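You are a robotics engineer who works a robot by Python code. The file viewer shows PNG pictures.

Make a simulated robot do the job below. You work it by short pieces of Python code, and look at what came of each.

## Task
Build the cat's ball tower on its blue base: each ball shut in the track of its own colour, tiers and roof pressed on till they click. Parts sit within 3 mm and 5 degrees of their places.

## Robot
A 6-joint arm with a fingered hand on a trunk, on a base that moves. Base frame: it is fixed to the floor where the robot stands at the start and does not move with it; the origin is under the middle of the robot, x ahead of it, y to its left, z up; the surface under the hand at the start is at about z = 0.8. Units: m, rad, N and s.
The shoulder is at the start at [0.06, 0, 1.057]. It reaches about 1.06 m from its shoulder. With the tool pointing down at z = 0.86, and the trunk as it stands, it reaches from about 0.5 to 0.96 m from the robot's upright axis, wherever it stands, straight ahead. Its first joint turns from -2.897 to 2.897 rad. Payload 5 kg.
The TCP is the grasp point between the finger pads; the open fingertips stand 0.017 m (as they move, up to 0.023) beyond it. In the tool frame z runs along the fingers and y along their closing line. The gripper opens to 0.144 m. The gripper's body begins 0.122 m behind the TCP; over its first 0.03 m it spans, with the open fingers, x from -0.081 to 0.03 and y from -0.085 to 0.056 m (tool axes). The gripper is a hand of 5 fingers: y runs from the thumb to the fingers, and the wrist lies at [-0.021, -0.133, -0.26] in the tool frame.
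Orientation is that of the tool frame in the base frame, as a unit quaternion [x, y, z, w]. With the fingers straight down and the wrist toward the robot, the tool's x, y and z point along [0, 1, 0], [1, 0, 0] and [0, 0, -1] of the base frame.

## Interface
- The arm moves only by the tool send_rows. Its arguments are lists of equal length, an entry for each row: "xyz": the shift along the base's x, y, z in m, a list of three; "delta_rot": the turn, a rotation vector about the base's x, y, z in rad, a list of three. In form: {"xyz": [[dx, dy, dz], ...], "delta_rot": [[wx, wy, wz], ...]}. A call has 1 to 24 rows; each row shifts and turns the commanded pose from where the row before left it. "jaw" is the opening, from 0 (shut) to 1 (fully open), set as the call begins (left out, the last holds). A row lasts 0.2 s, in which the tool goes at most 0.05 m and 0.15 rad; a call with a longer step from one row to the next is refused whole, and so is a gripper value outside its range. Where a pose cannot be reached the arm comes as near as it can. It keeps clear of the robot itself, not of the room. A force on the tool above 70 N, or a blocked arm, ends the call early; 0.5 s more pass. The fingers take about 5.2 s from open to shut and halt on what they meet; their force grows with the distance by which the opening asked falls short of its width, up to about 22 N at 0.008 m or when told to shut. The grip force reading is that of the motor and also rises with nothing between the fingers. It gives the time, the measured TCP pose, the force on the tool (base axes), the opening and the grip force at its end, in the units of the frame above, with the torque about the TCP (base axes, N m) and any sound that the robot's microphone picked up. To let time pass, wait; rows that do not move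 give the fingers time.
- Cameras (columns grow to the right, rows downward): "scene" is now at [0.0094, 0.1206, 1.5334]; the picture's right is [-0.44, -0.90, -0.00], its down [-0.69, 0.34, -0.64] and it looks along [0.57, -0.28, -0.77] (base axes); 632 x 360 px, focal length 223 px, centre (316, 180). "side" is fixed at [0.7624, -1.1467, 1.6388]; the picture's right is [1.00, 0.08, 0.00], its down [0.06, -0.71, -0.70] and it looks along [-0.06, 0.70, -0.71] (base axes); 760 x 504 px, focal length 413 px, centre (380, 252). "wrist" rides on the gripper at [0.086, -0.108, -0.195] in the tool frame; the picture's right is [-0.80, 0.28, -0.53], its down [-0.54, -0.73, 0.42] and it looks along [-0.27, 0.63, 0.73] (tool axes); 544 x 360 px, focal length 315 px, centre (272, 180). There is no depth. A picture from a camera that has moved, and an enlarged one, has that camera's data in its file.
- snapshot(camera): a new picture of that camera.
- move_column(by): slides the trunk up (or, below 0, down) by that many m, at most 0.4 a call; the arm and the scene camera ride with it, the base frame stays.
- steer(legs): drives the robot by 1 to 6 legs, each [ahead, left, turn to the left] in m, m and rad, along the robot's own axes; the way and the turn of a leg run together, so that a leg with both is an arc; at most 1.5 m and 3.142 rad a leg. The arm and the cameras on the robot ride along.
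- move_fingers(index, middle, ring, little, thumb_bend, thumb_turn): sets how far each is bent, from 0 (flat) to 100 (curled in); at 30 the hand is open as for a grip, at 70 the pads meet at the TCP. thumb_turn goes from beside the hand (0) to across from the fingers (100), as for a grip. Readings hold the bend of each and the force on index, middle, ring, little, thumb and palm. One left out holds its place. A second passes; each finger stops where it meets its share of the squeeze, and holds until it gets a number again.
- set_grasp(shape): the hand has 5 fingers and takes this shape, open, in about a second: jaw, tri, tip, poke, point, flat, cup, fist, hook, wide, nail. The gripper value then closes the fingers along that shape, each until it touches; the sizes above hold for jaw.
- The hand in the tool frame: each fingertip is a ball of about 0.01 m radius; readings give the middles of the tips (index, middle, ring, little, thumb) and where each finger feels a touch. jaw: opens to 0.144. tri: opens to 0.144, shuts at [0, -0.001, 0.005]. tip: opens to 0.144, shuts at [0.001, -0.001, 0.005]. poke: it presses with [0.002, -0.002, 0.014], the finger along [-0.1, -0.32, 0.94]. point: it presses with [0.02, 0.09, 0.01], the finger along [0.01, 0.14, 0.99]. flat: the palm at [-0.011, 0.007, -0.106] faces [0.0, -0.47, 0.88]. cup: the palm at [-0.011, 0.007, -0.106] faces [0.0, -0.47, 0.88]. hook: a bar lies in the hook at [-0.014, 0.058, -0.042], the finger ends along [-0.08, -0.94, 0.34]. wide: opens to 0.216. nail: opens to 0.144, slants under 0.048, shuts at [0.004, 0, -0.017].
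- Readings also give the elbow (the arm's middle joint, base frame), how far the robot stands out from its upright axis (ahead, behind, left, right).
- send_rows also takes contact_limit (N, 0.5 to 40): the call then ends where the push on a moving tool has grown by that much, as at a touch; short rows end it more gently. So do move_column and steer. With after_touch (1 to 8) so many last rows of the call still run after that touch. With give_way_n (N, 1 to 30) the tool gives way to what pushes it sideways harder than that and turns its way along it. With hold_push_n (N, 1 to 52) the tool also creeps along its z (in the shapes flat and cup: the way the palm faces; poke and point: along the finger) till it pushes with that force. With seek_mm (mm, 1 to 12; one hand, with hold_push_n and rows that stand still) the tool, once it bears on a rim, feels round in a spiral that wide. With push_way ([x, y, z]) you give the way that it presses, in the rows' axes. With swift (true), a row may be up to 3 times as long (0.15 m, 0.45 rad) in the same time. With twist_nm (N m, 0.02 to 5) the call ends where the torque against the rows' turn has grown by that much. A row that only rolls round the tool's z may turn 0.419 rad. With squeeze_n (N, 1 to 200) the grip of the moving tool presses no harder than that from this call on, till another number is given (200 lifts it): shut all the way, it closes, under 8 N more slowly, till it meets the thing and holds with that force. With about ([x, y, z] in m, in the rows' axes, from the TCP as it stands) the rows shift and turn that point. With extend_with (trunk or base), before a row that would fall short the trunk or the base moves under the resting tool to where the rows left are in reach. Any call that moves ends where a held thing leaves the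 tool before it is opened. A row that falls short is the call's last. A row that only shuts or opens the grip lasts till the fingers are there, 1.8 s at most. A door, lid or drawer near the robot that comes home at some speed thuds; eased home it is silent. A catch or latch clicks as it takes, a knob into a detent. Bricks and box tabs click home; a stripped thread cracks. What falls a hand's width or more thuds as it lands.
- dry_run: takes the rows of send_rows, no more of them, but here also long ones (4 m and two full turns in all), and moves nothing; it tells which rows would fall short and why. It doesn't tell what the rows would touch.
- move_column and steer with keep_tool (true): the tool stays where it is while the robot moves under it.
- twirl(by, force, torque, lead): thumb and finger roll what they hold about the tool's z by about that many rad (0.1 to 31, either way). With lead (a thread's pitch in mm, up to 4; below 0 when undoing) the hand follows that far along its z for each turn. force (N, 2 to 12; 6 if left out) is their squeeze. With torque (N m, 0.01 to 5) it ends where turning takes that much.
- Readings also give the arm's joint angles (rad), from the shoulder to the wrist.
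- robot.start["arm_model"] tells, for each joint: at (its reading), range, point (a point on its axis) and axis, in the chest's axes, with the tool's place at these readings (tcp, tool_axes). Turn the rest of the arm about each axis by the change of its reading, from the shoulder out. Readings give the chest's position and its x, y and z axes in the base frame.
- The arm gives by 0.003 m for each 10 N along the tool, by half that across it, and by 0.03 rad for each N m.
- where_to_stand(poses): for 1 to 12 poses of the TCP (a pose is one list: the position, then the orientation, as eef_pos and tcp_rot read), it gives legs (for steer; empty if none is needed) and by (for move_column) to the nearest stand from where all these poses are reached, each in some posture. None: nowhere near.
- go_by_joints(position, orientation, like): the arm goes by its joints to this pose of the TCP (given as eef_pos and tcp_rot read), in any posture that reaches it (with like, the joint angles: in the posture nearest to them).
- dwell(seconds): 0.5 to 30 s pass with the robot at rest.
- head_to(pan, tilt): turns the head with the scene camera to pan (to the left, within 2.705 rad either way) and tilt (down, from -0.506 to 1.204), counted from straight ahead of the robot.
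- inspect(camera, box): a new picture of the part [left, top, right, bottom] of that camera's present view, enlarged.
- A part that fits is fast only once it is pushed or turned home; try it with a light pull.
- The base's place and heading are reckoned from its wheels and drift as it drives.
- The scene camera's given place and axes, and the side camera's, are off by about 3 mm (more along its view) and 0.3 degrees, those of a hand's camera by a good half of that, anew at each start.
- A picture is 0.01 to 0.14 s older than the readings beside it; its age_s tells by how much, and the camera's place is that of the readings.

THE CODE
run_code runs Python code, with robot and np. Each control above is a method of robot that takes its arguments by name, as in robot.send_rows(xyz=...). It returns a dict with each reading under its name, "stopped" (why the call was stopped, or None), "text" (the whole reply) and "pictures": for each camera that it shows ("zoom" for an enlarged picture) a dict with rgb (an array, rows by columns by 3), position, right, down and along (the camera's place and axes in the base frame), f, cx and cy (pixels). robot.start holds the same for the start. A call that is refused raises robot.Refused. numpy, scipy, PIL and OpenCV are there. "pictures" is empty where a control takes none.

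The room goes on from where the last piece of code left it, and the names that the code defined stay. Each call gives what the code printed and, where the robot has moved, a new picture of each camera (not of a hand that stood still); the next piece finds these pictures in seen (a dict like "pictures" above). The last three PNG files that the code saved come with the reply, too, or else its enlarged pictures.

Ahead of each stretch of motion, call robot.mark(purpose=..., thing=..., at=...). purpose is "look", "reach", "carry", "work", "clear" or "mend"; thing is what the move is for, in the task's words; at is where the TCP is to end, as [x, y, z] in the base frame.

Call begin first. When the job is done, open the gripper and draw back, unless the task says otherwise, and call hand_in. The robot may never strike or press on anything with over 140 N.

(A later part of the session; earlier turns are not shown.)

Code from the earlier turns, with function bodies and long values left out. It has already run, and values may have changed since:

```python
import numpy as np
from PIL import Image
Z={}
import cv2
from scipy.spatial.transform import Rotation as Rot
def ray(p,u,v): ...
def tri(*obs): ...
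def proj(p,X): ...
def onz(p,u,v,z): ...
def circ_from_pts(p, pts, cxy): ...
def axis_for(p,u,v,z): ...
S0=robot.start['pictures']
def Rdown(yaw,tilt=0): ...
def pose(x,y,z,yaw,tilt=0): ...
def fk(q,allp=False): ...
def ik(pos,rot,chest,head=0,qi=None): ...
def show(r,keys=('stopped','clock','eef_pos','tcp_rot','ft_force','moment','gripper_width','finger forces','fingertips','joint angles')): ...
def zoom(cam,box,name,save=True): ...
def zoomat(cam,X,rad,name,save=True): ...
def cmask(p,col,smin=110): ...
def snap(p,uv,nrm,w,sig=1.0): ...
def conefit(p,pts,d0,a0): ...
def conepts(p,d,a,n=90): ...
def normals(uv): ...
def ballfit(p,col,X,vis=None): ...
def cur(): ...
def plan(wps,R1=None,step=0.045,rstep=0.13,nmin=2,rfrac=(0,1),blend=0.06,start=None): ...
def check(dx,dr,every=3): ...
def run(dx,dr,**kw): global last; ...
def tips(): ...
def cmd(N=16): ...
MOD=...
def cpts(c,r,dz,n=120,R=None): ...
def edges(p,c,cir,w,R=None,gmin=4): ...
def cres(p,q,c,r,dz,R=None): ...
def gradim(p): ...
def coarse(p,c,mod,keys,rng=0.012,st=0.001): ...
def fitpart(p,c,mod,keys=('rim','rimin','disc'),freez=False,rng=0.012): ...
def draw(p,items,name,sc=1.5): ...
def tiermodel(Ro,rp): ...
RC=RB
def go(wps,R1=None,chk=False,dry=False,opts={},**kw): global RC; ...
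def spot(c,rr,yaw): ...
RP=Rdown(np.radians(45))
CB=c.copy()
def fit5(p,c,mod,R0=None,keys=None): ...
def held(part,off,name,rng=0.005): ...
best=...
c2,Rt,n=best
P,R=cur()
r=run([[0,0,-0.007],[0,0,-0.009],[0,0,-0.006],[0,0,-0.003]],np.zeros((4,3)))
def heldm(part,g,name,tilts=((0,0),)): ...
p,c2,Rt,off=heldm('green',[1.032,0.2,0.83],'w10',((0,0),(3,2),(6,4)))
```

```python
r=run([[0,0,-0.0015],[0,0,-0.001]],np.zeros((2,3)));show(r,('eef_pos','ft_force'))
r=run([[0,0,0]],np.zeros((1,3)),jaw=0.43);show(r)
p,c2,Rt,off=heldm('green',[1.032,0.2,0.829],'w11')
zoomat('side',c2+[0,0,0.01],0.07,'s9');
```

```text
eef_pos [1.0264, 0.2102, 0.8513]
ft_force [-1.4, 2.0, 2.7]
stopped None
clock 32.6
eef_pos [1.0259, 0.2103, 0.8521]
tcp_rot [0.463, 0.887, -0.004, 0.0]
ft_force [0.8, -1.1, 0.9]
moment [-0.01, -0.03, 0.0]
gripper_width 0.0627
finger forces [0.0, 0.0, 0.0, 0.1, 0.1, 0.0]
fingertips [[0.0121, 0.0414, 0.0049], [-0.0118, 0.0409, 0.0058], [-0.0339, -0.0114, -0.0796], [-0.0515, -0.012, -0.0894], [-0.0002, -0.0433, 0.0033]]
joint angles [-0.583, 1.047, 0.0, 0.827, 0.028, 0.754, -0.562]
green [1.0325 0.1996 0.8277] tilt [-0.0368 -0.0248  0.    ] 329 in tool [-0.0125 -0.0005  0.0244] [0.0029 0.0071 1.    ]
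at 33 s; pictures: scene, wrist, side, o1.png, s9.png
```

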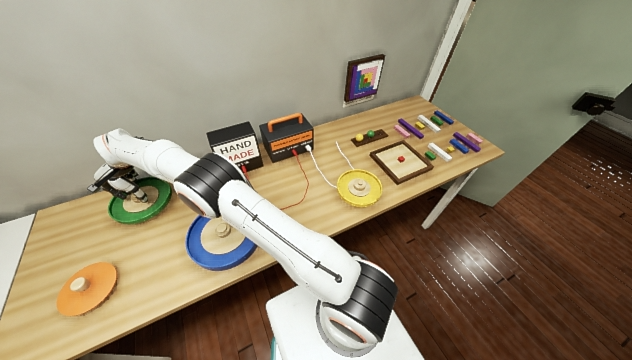

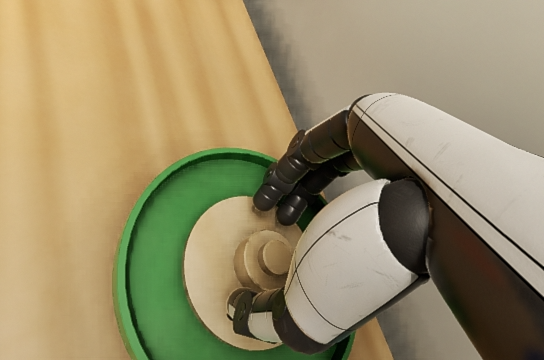

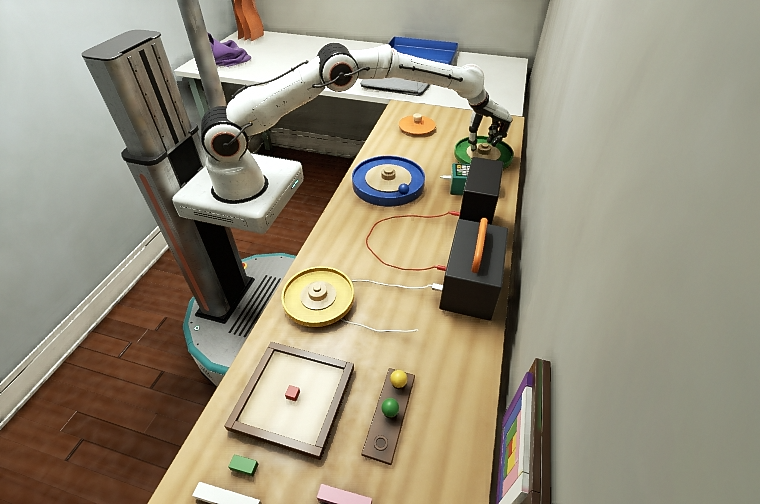

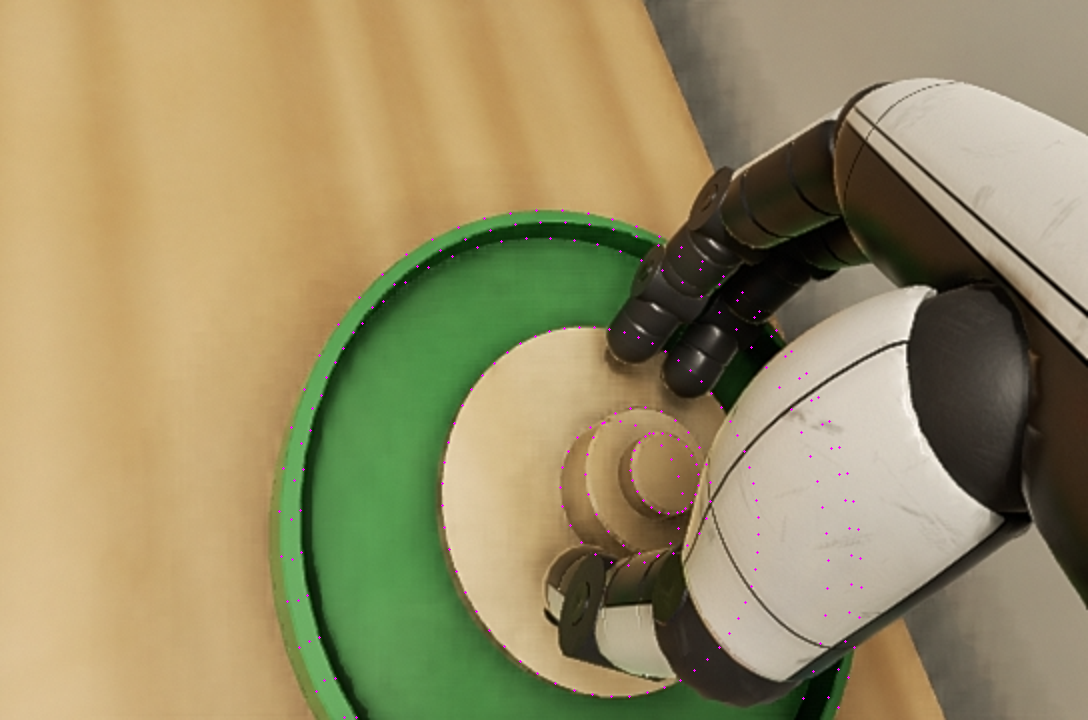

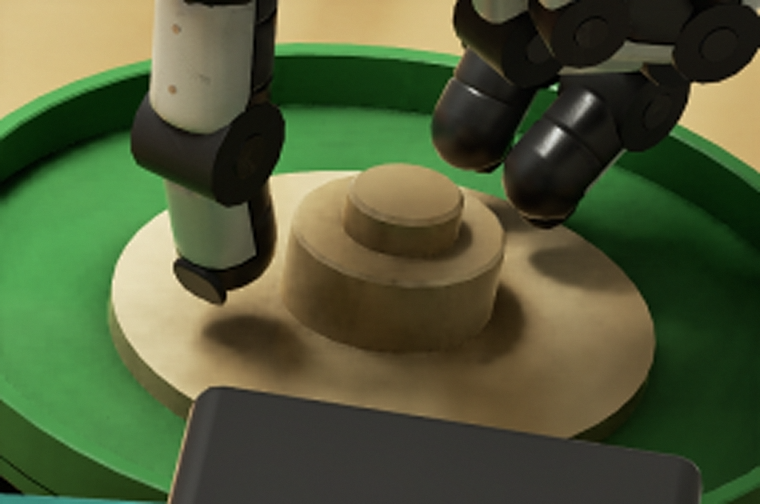

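```python
P,R=cur();pw=Z['w11']
CT={k:R.inv().apply(pw[k]) for k in('right','down','along')};CT['position']=R.inv().apply(pw['position']-P);print(CT)
def intool(p): q=dict(p);q.update(CT);return q
q=intool(Z['w4_ball']);v=q['rgb'].copy()
ob,a=ballfit(q,'blue',np.array([0,-0.0005,0.004]),v);o,d=ray(*ob)
print('ball in tool by size',o+d*0.018/np.sin(a),'at z=.004',o+d*(0.004-o[2])/d[2])
def drawtips(q,T,name,box,sc=4):
    v=np.array(Image.fromarray(q['rgb']).resize((544*sc,360*sc),Image.BICUBIC))
    for t in T:
        d=np.array(t)-q['position'];n=np.linalg.norm(d)
        for u,w in conepts(q,d/n,np.arcsin(0.01/n),30)*sc: cv2.circle(v,(int(u),int(w)),2,(255,0,255),-1)
    Image.fromarray(v).crop([b*sc for b in box]).save(name+'.png')
drawtips(intool(Z['w8_green']),[[0.0117,0.0264,0.0052],[-0.0131,0.0281,0.0054],[0.0002,-0.0334,0.0034]],'t1',[250,90,450,310])
drawtips(q,[[0.0115,0.0232,0.0053],[-0.0118,0.0233,0.0048],[0.0004,-0.0274,0.0042]],'t2',[200,30,420,310],3)
```

```text
{'right': array([-0.7965,  0.2843, -0.5336]), 'down': array([-0.5432, -0.7239,  0.4253]), 'along': array([-0.2655,  0.6286,  0.7311]), 'position': array([ 0.0847, -0.1085, -0.1927])}
ball in tool by size [-0.0002  0.0007  0.0043] at z=.004 [-0.0001  0.0006  0.004 ]
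at 33 s; pictures: t1.png, t2.png
```

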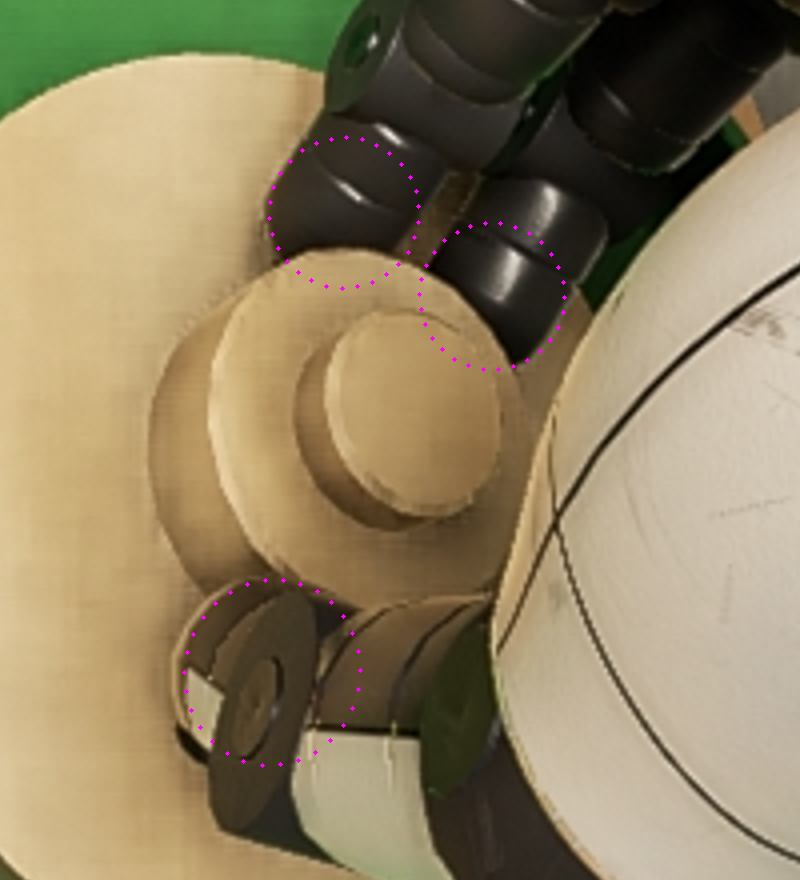

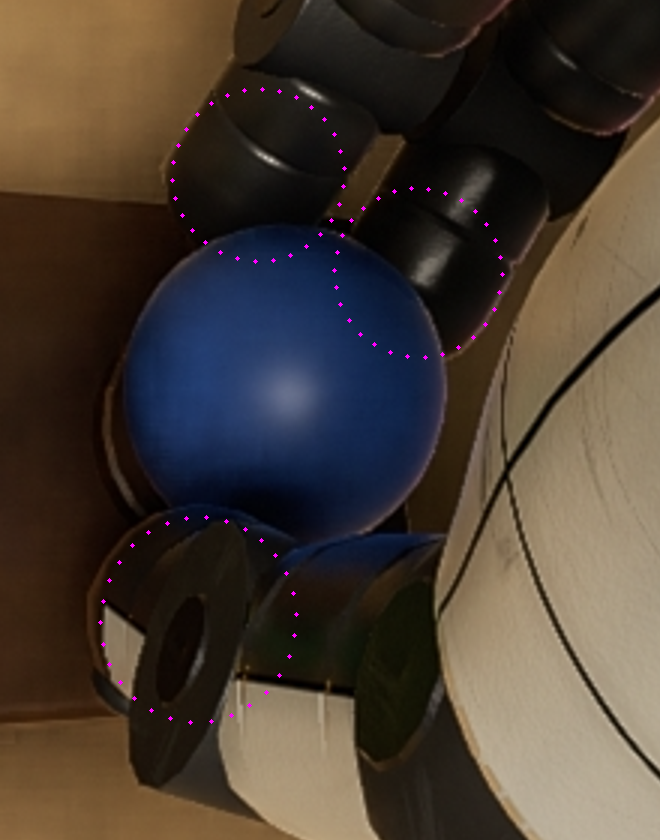

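```python
P,R=cur();d=R.apply(off-np.array([0.0005,0,0.0143]))
robot.mark(purpose='mend',thing='green tier',at=(P+d).tolist())
r=run([d*[0.5,0.5,0.3],d*[0.4,0.4,0.45],d*[0.1,0.1,0.25]],np.zeros((3,3)));show(r)
p,c2,Rt,off=heldm('green',c2,'w12')
zoomat('side',c2+[0,0,0.01],0.07,'s9');
```

```text
stopped None
clock 33.7
eef_pos [1.0328, 0.1994, 0.8418]
tcp_rot [0.462, 0.887, -0.002, 0.0]
ft_force [-0.4, 1.8, 3.3]
moment [0.08, -0.13, 0.08]
gripper_width 0.063
finger forces [0.3, 3.2, 0.0, 0.1, 0.3, 0.1]
fingertips [[0.0121, 0.0414, 0.0049], [-0.0117, 0.0414, 0.0043], [-0.0351, -0.0101, -0.0781], [-0.0509, -0.0123, -0.0873], [-0.0002, -0.0433, 0.0033]]
joint angles [-0.565, 1.068, 0.0, 0.817, 0.054, 0.744, -0.593]
green [1.0318 0.201  0.8281] tilt [0.0218 0.4173 0.    ] 352 in tool [0.0019 0.0002 0.0137] [ 0.0063 -0.0022  1.    ]
at 34 s; pictures: scene, wrist, side, o1.png, s9.png
```

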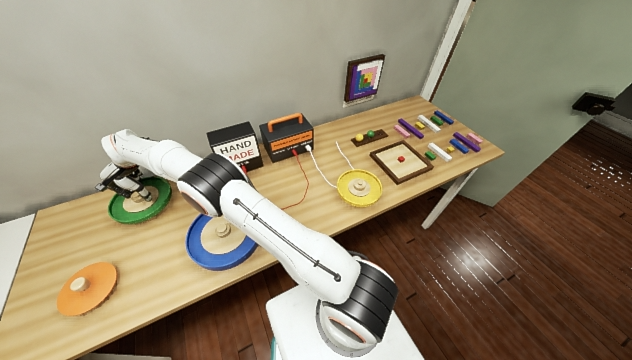

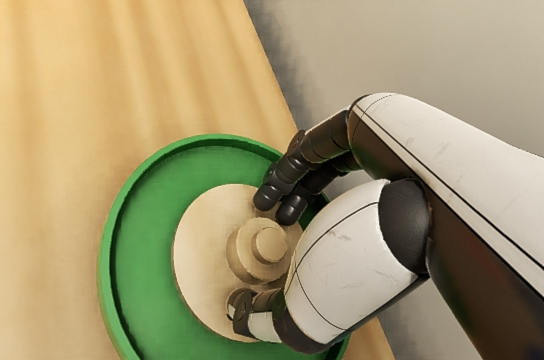

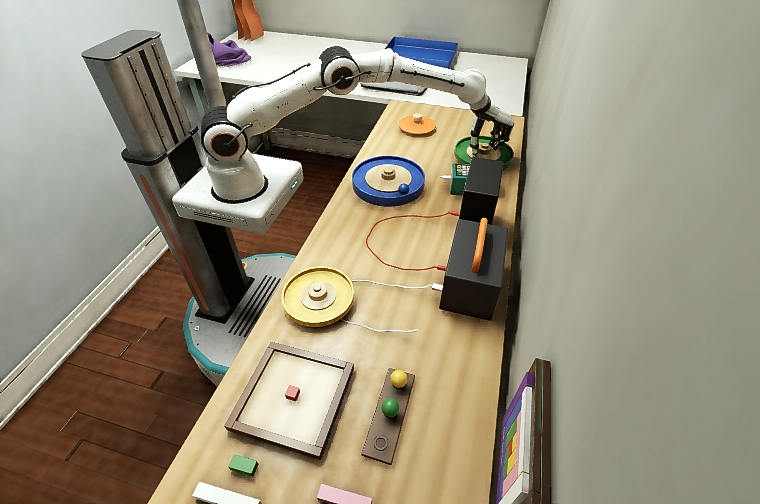

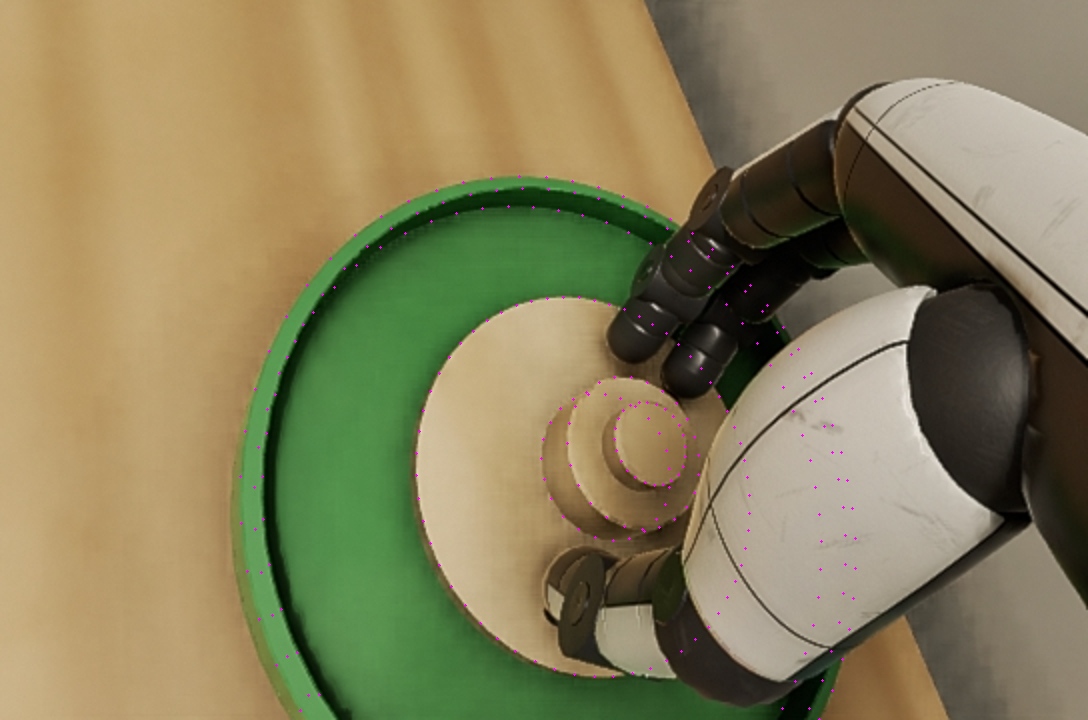

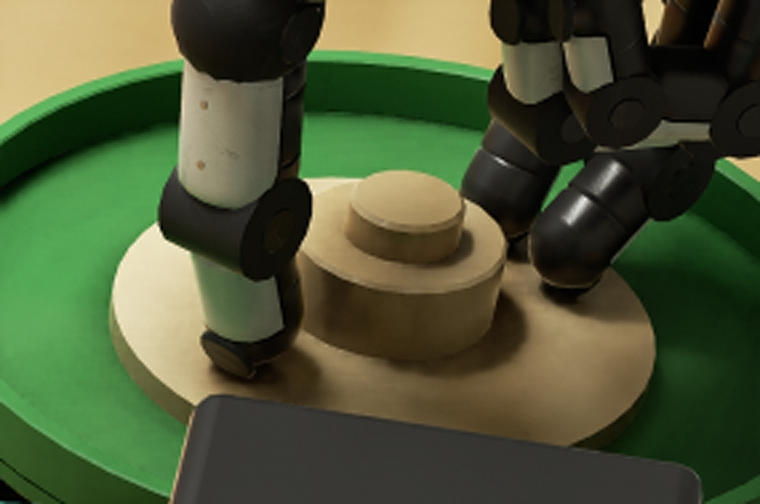

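```python
P,R=cur()
r=run([R.apply([0.0008,0,-0.001])]+[[0,0,0]]*6,np.zeros((7,3)),jaw=0.24,squeeze_n=12);print(r['text'])
p,c2,Rt,off=heldm('green',c2,'w13')
zoomat('side',c2+[0,0,0.01],0.07,'s9');
```

```text
clock: 35.6
eef_pos: [1.0318, 0.1999, 0.843]
tcp_rot: [0.463, 0.886, -0.002, 0.0]
ft_force: [0.0, -2.2, 5.9]
mean force: [-0.82, -1.32, 4.87]
moment: [0.07, -0.01, 0.01]
gripper_width: 0.0423
finger_force: 11.8
shape: tri
bend: [59.0, 60.0, 100.0, 100.0, 58.0, 100.0]
finger forces: [7.2, 3.3, 0.0, 0.1, 11.3, 0.1]
fingertips: [[0.0117, 0.0303, 0.0064], [-0.0118, 0.0294, 0.0034], [-0.0355, -0.0086, -0.0917], [-0.0513, -0.0082, -0.1003], [-0.0001, -0.0327, 0.0037]]
touch: [[0.0102, 0.0269, 0.0119], [-0.0097, 0.0201, 0.0044], -, -, [0.0006, -0.0266, 0.0057]]
joint angles: [-0.565, 1.065, 0.0, 0.819, 0.052, 0.744, -0.59]
elbow: [0.5551, -0.0375, 1.1931]
joints allow a turn about the tool's z of: [1.047, -0.349]
trunk travel left (down, up): [-0.466, 0.124]
robot x, y, heading: [0.1895, -0.1386, -0.198]
stands out: [0.842, 0.319, 0.571, 0.319]
chest position: [0.1926, -0.1409, 1.0571]
chest axes: [[0.9794, -0.202, -0.0013], [0.202, 0.9794, -0.0014], [0.0015, 0.0011, 1.0]]
head pan, tilt: [-0.459, 0.878]
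green [1.0322 0.2001 0.8275] tilt [-0.5972  0.2872  0.    ] 339 in tool [-0.      0.0005  0.0154] [-0.0038 -0.0065  1.    ]
at 36 s; pictures: scene, wrist, side, o1.png, s9.png
```

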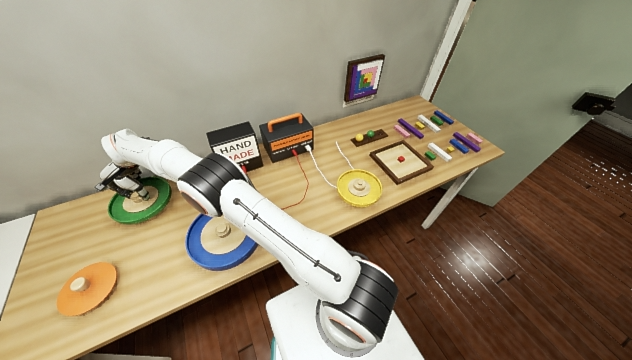

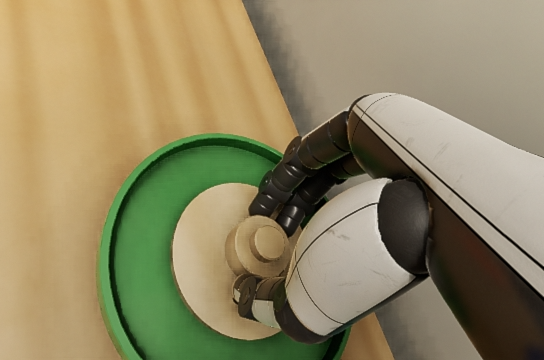

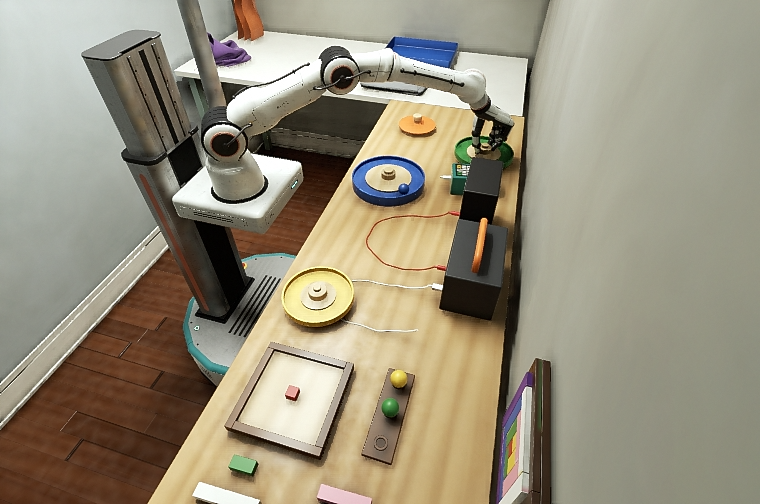

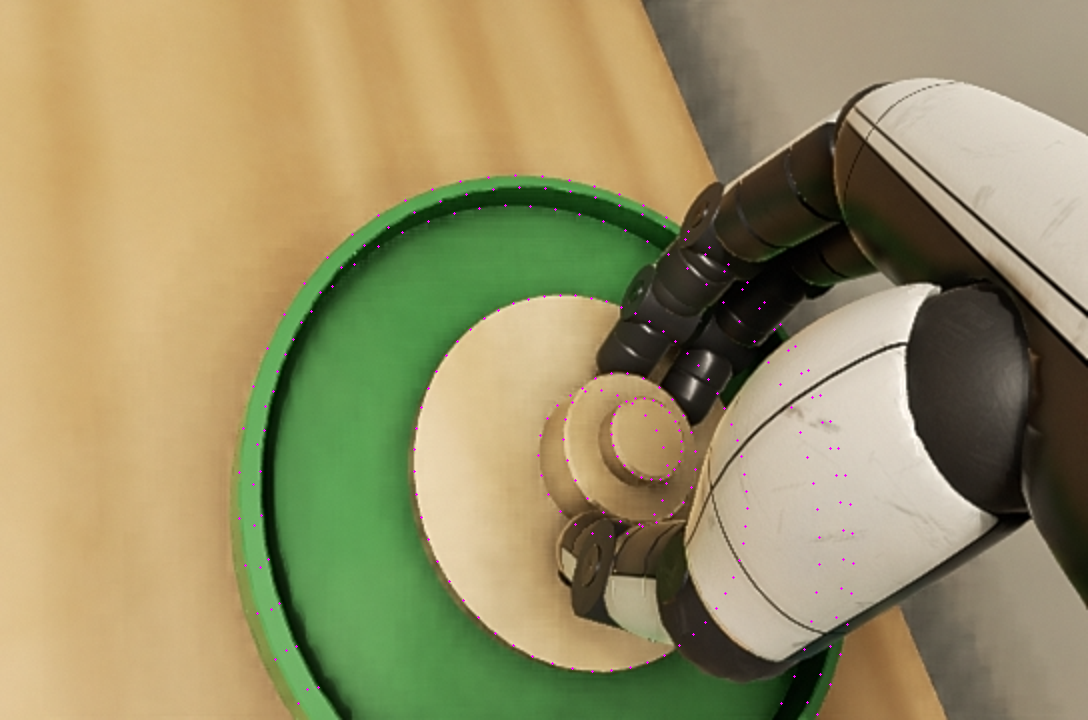

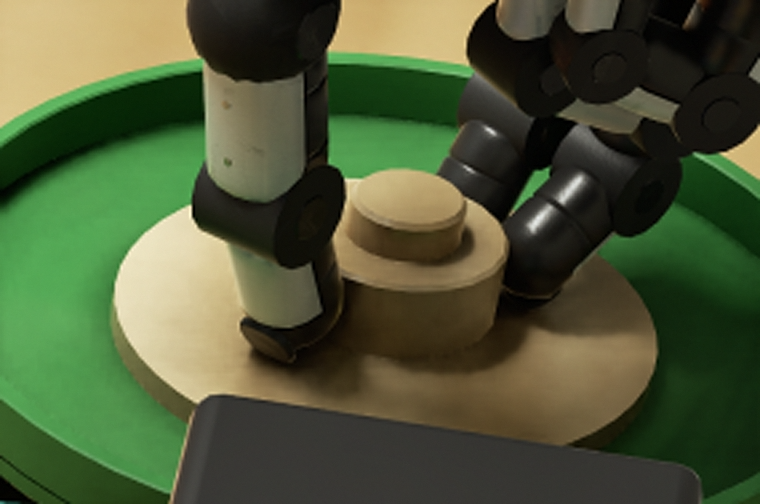

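```python
robot.mark(purpose='carry',thing='green tier',at=[CB[0],CB[1],0.893])
r=run([[0,0,0.002]]*3+[[0,0,0.003]]*2,np.zeros((5,3)));show(r);print(r.get('touch'),r['finger_force'],r['bend'])
p,c2,Rt,off=heldm('green',c2+[0,0,0.008],'w14',((0,0),(3,3),(-3,-3)))
zoomat('side',c2+[0,0,0.01],0.07,'s9');
```

```text
stopped None
clock 37.1
eef_pos [1.0323, 0.2002, 0.8526]
tcp_rot [0.462, 0.887, -0.004, 0.001]
ft_force [-0.9, -0.1, -2.0]
moment [-0.04, 0.0, 0.03]
gripper_width 0.0423
finger forces [4.8, 4.1, 0.0, 0.0, 9.2, 0.0]
fingertips [[0.0117, 0.0303, 0.0064], [-0.012, 0.03, 0.0055], [-0.0364, -0.0065, -0.092], [-0.0513, -0.0082, -0.1003], [-0.0001, -0.0327, 0.0037]]
joint angles [-0.567, 1.054, 0.0, 0.813, 0.037, 0.766, -0.588]
[[0.0097, 0.0223, 0.0058], [-0.0089, 0.0216, 0.005], None, None, [0.0002, -0.024, 0.0043]] 11.5 [59.0, 60.0, 100.0, 100.0, 58.0, 100.0]
green [1.0317 0.2025 0.8389] tilt [-1.0957  0.6152  0.    ] 348 in tool [0.0023 0.0009 0.0137] [-0.004  -0.0136  0.9999]
at 37 s; pictures: scene, wrist, side, o1.png, s9.png
```

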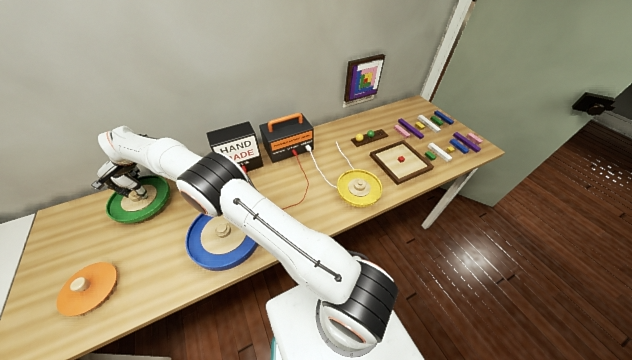

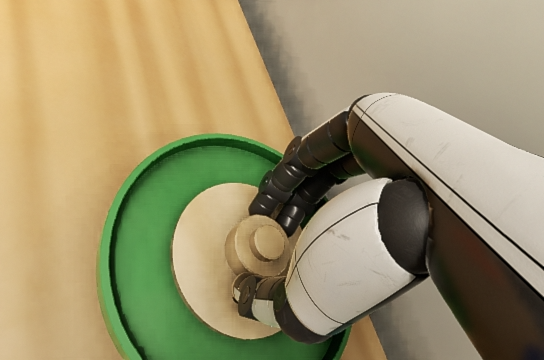

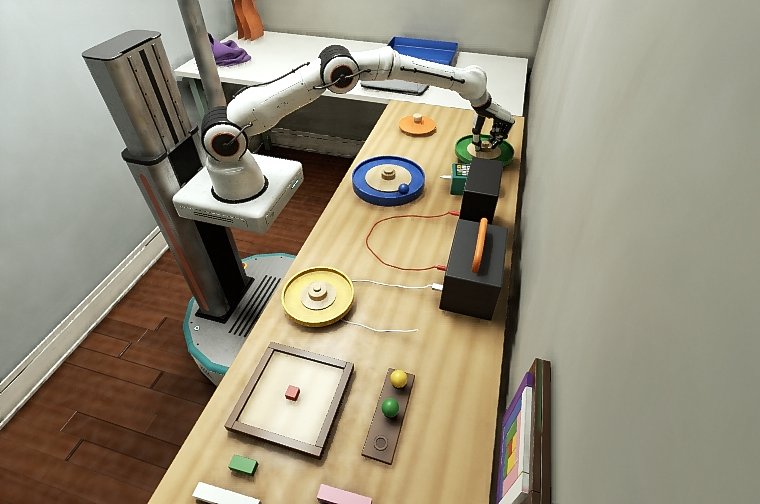

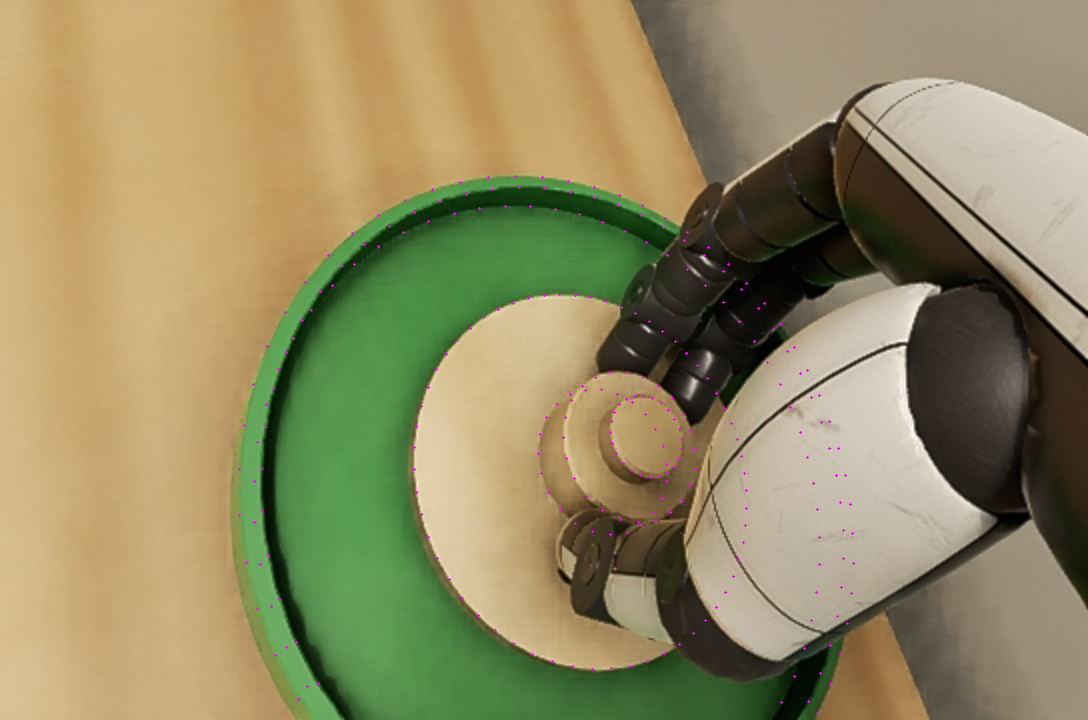

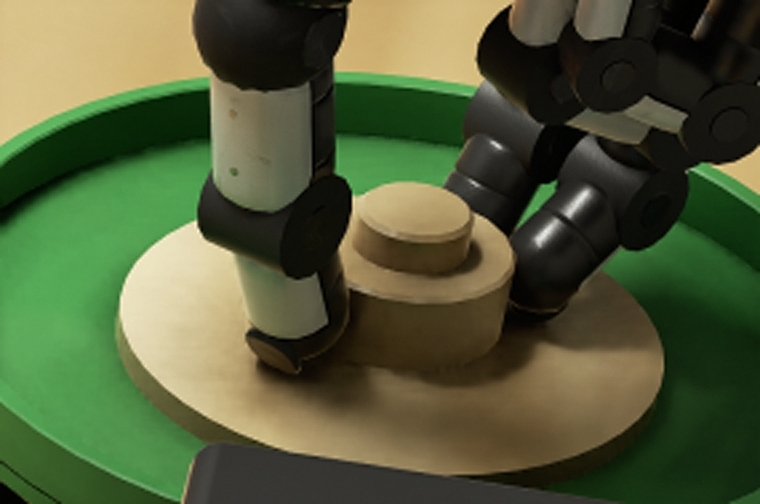

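```python
_P,_R=np.array(robot.start['eef_pos']),Rot.from_quat(robot.start['tcp_rot']);_w=S0['wrist']
CN={k:_R.inv().apply(_w[k]) for k in('right','down','along')};CN['position']=_R.inv().apply(_w['position']-_P)
def now(p=None):
    p=robot.snapshot(camera='wrist')['pictures']['wrist'] if p is None else p
    R,_=Rot.align_vectors([p[k] for k in('right','down','along')],[CN[k] for k in('right','down','along')])
    return p['position']-R.apply(CN['position']),R
print('CN',CN['position'],'now',now()[0],'last',cur()[0],'cmd',cmd()[0])
r=go([[1.032,0.2,0.955],[CB[0],CB[1],0.955],[CB[0],CB[1],0.925]],RP,chk=True,opts=dict(step=0.035,blend=0.06));show(r)
print('now',now()[0],'cmd',cmd()[0])
P,R=now()
p,c2,Rt,off=heldm('green',P+R.apply([0.002,0.001,0.014]),'w15')
zoomat('side',P-[0,0,0.05],0.16,'s15');zoomat('scene',P-[0,0,0.05],0.16,'c15');
```

```text
CN [ 0.0867 -0.1086 -0.1944] now [1.032  0.1997 0.8528] last [1.0323 0.2002 0.8526] cmd [1.0316 0.1991 0.852 ]
0 [1.0323 0.2003 0.8615] [-0.57  1.06  0.79  0.03  0.79 -0.59] 0.0
3 [1.0184 0.1927 0.9418] [-0.56  0.93  0.81 -0.    0.92 -0.65] 0.0
6 [0.9347 0.1438 0.9556] [-0.52  0.59  1.36  0.18  0.72 -0.78] 0.0
9 [0.8482 0.0932 0.9556] [-0.48  0.33  1.74  0.36  0.62 -0.98] 0.0
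12 [0.7618 0.0426 0.9556] [-0.41  0.09  2.05  0.5   0.61 -1.2 ] 0.0
15 [0.6974 0.0049 0.9345] [-0.34 -0.06  2.28  0.64  0.61 -1.43] 0.0
16 [0.6974 0.0049 0.9256] [-0.34 -0.04  2.28  0.68  0.59 -1.46] 0.0
rows 17
stopped None
clock 41.8
eef_pos [0.6979, 0.0044, 0.9258]
tcp_rot [0.387, 0.922, -0.003, 0.0]
ft_force [-0.2, -0.2, -2.2]
moment [-0.03, 0.03, -0.03]
gripper_width 0.0421
finger forces [5.0, 3.9, 0.0, 0.1, 9.3, 0.0]
fingertips [[0.0117, 0.0303, 0.0064], [-0.012, 0.03, 0.0055], [-0.0364, -0.0065, -0.092], [-0.0513, -0.0082, -0.1003], [0.0001, -0.0306, 0.0036]]
joint angles [-0.339, -0.037, 0.0, 2.281, 0.677, 0.586, -1.45]
now [0.6982 0.0042 0.9239] cmd [0.6967 0.0032 0.9249]
green [0.6973 0.007  0.91  ] tilt [-1.2768  0.6136  0.    ] 339 in tool [0.0023 0.0015 0.0158] [-0.0061 -0.0177  0.9998]
at 42 s; pictures: scene, wrist, side, o1.png, s15.png, c15.png
```

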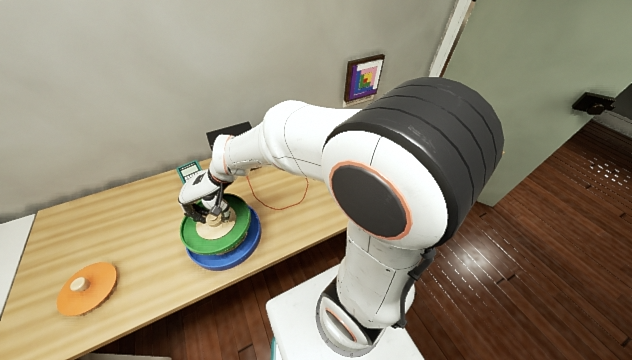

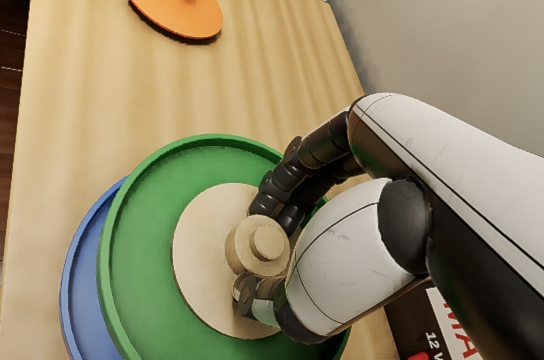

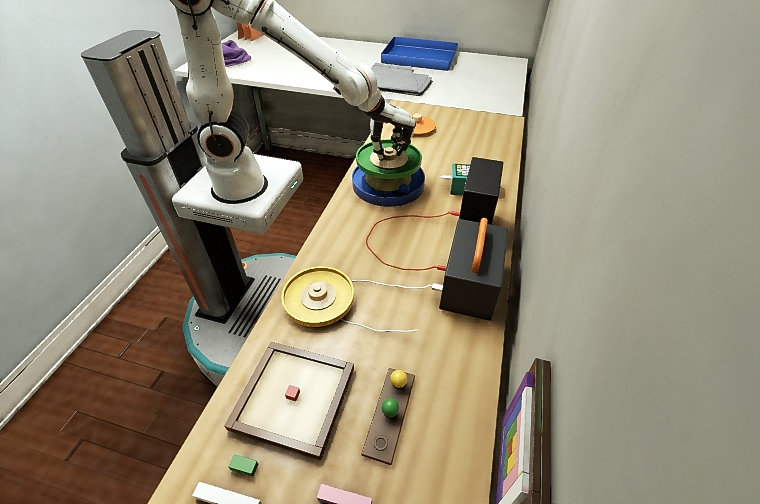

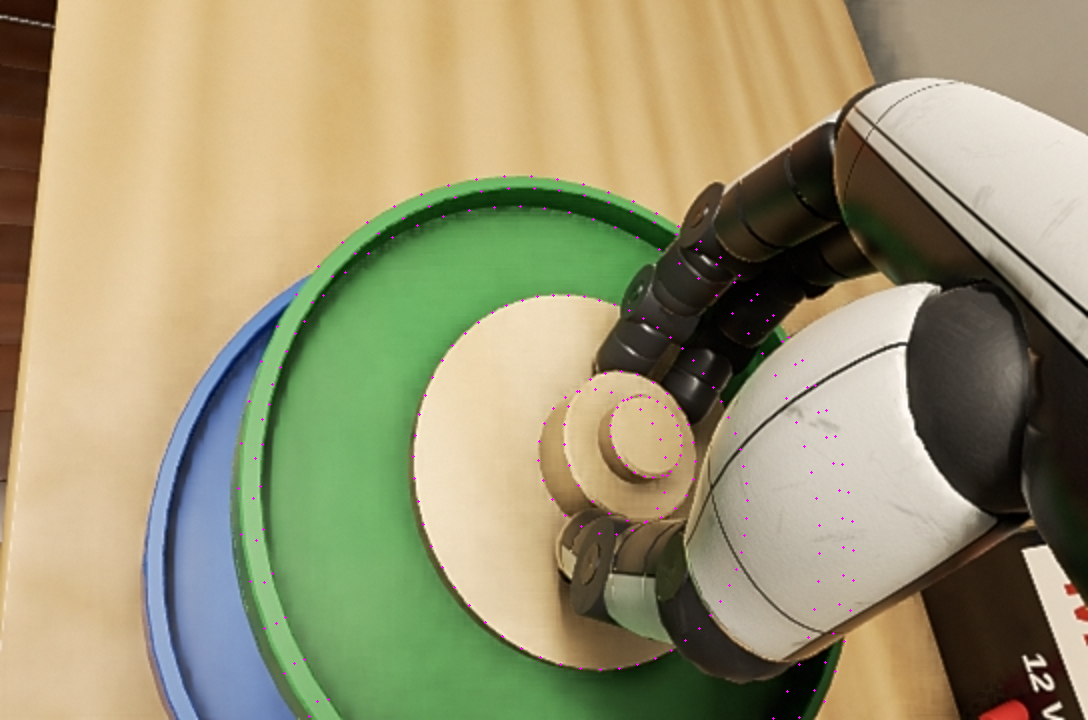

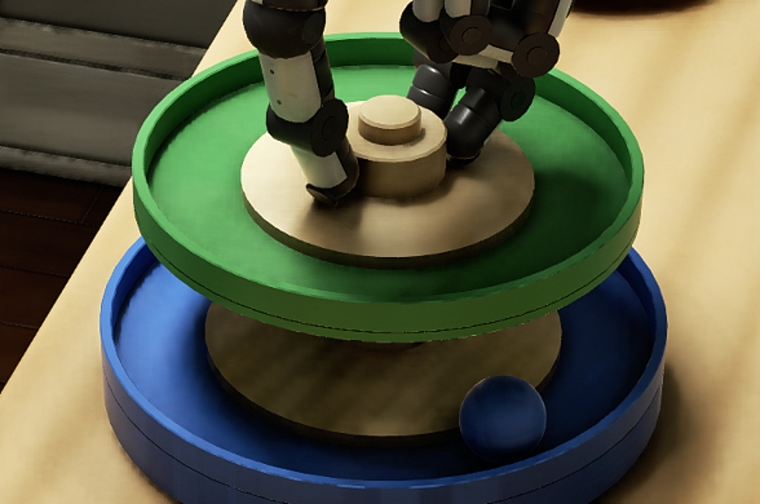

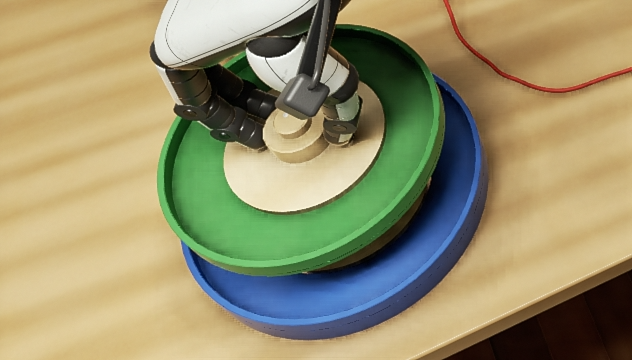

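```python
def rel(part,g,ref,cref,names=None,tag='r',R0=None):
    g=np.array(g,float)
    if names is None:
        mid=(g+cref)/2
        zoomat('side',mid,0.16,'s_'+tag,False);zoomat('scene',mid,0.16,'c_'+tag,False);zoom('wrist',[0,60,440,360],'w_'+tag,False)
        names=['s_'+tag,'c_'+tag,'w_'+tag]
    obs=[];tl=[]
    for nme in names:
        p=Z[nme]
        cb,nb,eb=fitpart(p,cref,MOD[ref],keys=('rim','rimin'),rng=0.006)
        c1,_,_=fitpart(p,g,MOD[part],rng=0.008)
        cc,RR,n=fit5(p,c1,MOD[part],R0);cc,RR,n=fit5(p,cc,MOD[part],RR)
        q=dict(p);q['position']=p['position']+cref-cb
        obs.append((q,*proj(p,cc)[0]));tl.append(RR.as_rotvec())
        print(nme,'ref',cb,nb,'| part-ref',cc-cb,'tilt',np.degrees(RR.as_rotvec()[:2]),n)
        draw(p,[(cb,{k:MOD[ref][k] for k in('rim','rimin')}),(cc,MOD[part],RR)],'o_'+nme[0],1.5)
    X,res=tri(*obs);X2,res2=tri(*obs[:2]);Rt=Rot.from_rotvec(np.mean(tl,0))
    print('rel',X-cref,res,'two',X2-cref,res2,'tilt',np.degrees(Rt.as_rotvec()))
    return X,Rt
X,Rt=rel('green',c2,'blue',CB,['s15','c15','w15'])
print('socket',X+Rt.apply([0,0,-0.028])-CB)
```

```text
s15 ref [0.6992 0.0039 0.8358] 149 | part-ref [ 0.0009 -0.0001  0.076 ] tilt [-1.2692  0.6426] 401
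c15 ref [0.698  0.0082 0.8358] 151 | part-ref [0.0005 0.0015 0.0753] tilt [-1.0984  0.4341] 427
w15 ref [0.6961 0.0051 0.8358] 57 | part-ref [0.0011 0.0019 0.0742] tilt [-1.2857  0.5938] 338
rel [0.0008 0.0017 0.0748] [0.0, 0.0001, 0.0001] two [0.0008 0.0016 0.0748] [0.0, 0.0] tilt [-1.2178  0.5568  0.    ]
socket [0.0006 0.0011 0.0468]
at 42 s; pictures: o_s.png, o_c.png, o_w.png
```

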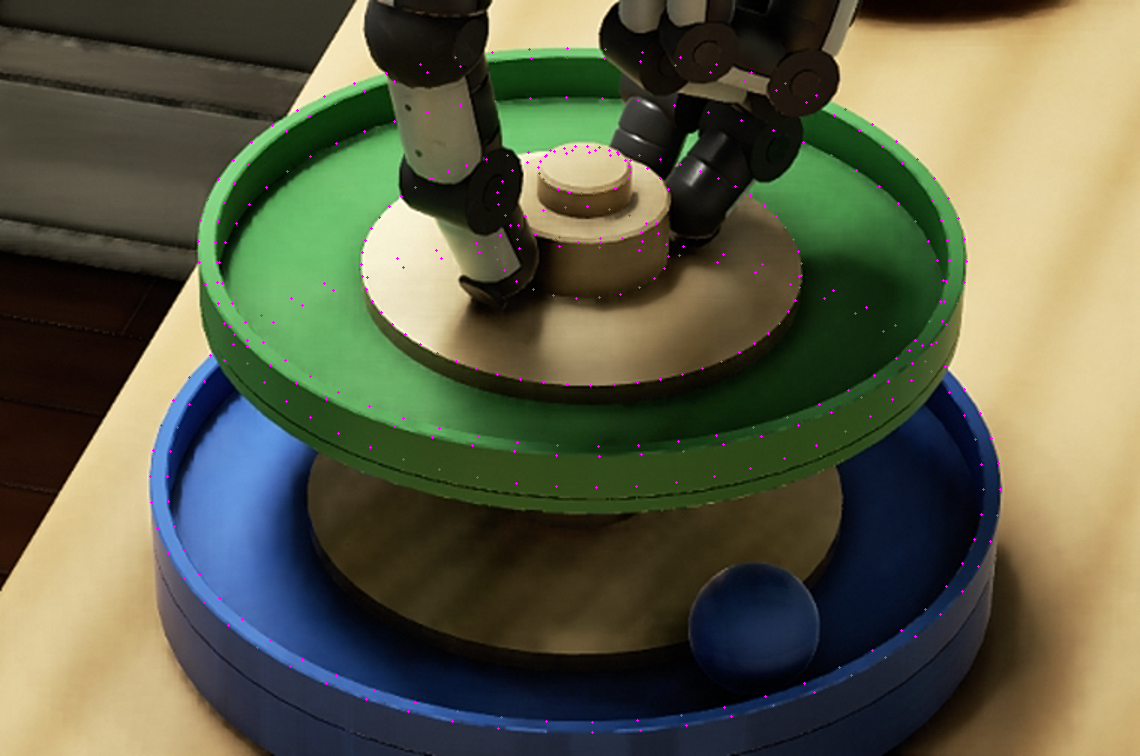

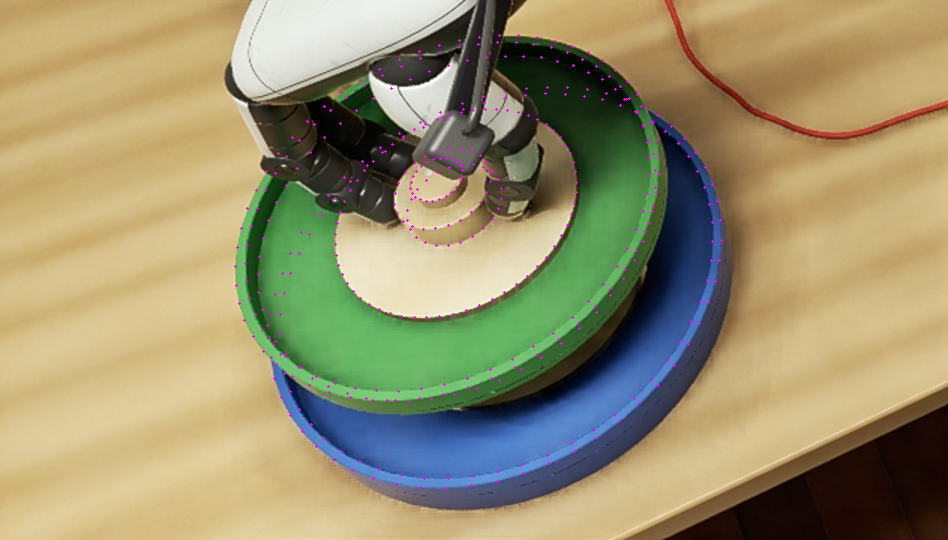

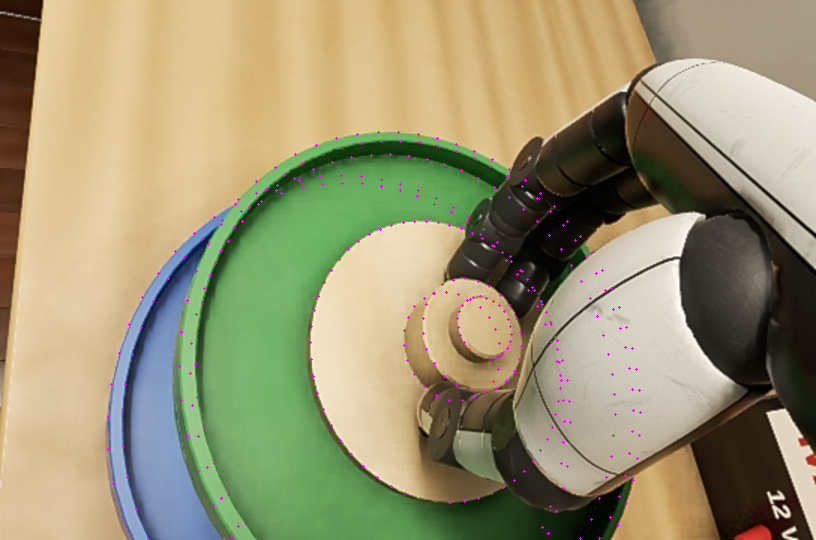

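```python
def align(X,Rt,cref,dz,n=3,gain=1.0,**kw):
    global RC
    P,R=now();w=-Rt.as_rotvec()*gain
    X1=P+Rot.from_rotvec(w).apply(X-P)
    d=cref+[0,0,dz]-X1
    fr=np.array({1:[1],2:[.6,.4],3:[.4,.4,.2],4:[.25,.35,.27,.13]}[n])
    r=run(np.outer(fr,d),np.outer(fr,w),**kw);RC=Rot.from_rotvec(w)*RC
    print('moved',d,np.degrees(w));return r
robot.mark(purpose='carry',thing='green tier',at=[CB[0],CB[1],0.893])
r=align(X,Rt,CB,0.0535);show(r,('stopped','eef_pos','ft_force','finger forces'))
X,Rt=rel('green',CB+[0,0,0.0535],'blue',CB)
```

```text
moved [-0.001  -0.002  -0.0213] [ 1.2178 -0.5568 -0.    ]
stopped None
eef_pos [0.6962, 0.0017, 0.9048]
ft_force [0.6, 0.5, -1.6]
finger forces [4.9, 3.9, 0.0, 0.0, 9.4, 0.0]
s_r ref [0.6993 0.0039 0.8358] 133 | part-ref [-0.0009 -0.0026  0.0563] tilt [-0.021 -0.303] 406
c_r ref [0.6979 0.0082 0.8358] 154 | part-ref [-0.0011 -0.0007  0.0547] tilt [ 0.1895 -0.6068] 423
w_r ref [0.6963 0.0047 0.8358] 66 | part-ref [-0.0008 -0.0003  0.0544] tilt [-0.0381 -0.4496] 337
rel [-0.0011 -0.0005  0.0548] [0.0001, 0.0002, 0.0001] two [-0.0011 -0.0006  0.0549] [0.0001, 0.0001] tilt [ 0.0435 -0.4531  0.    ]
at 43 s; pictures: scene, wrist, side, o_s.png, o_c.png, o_w.png
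```

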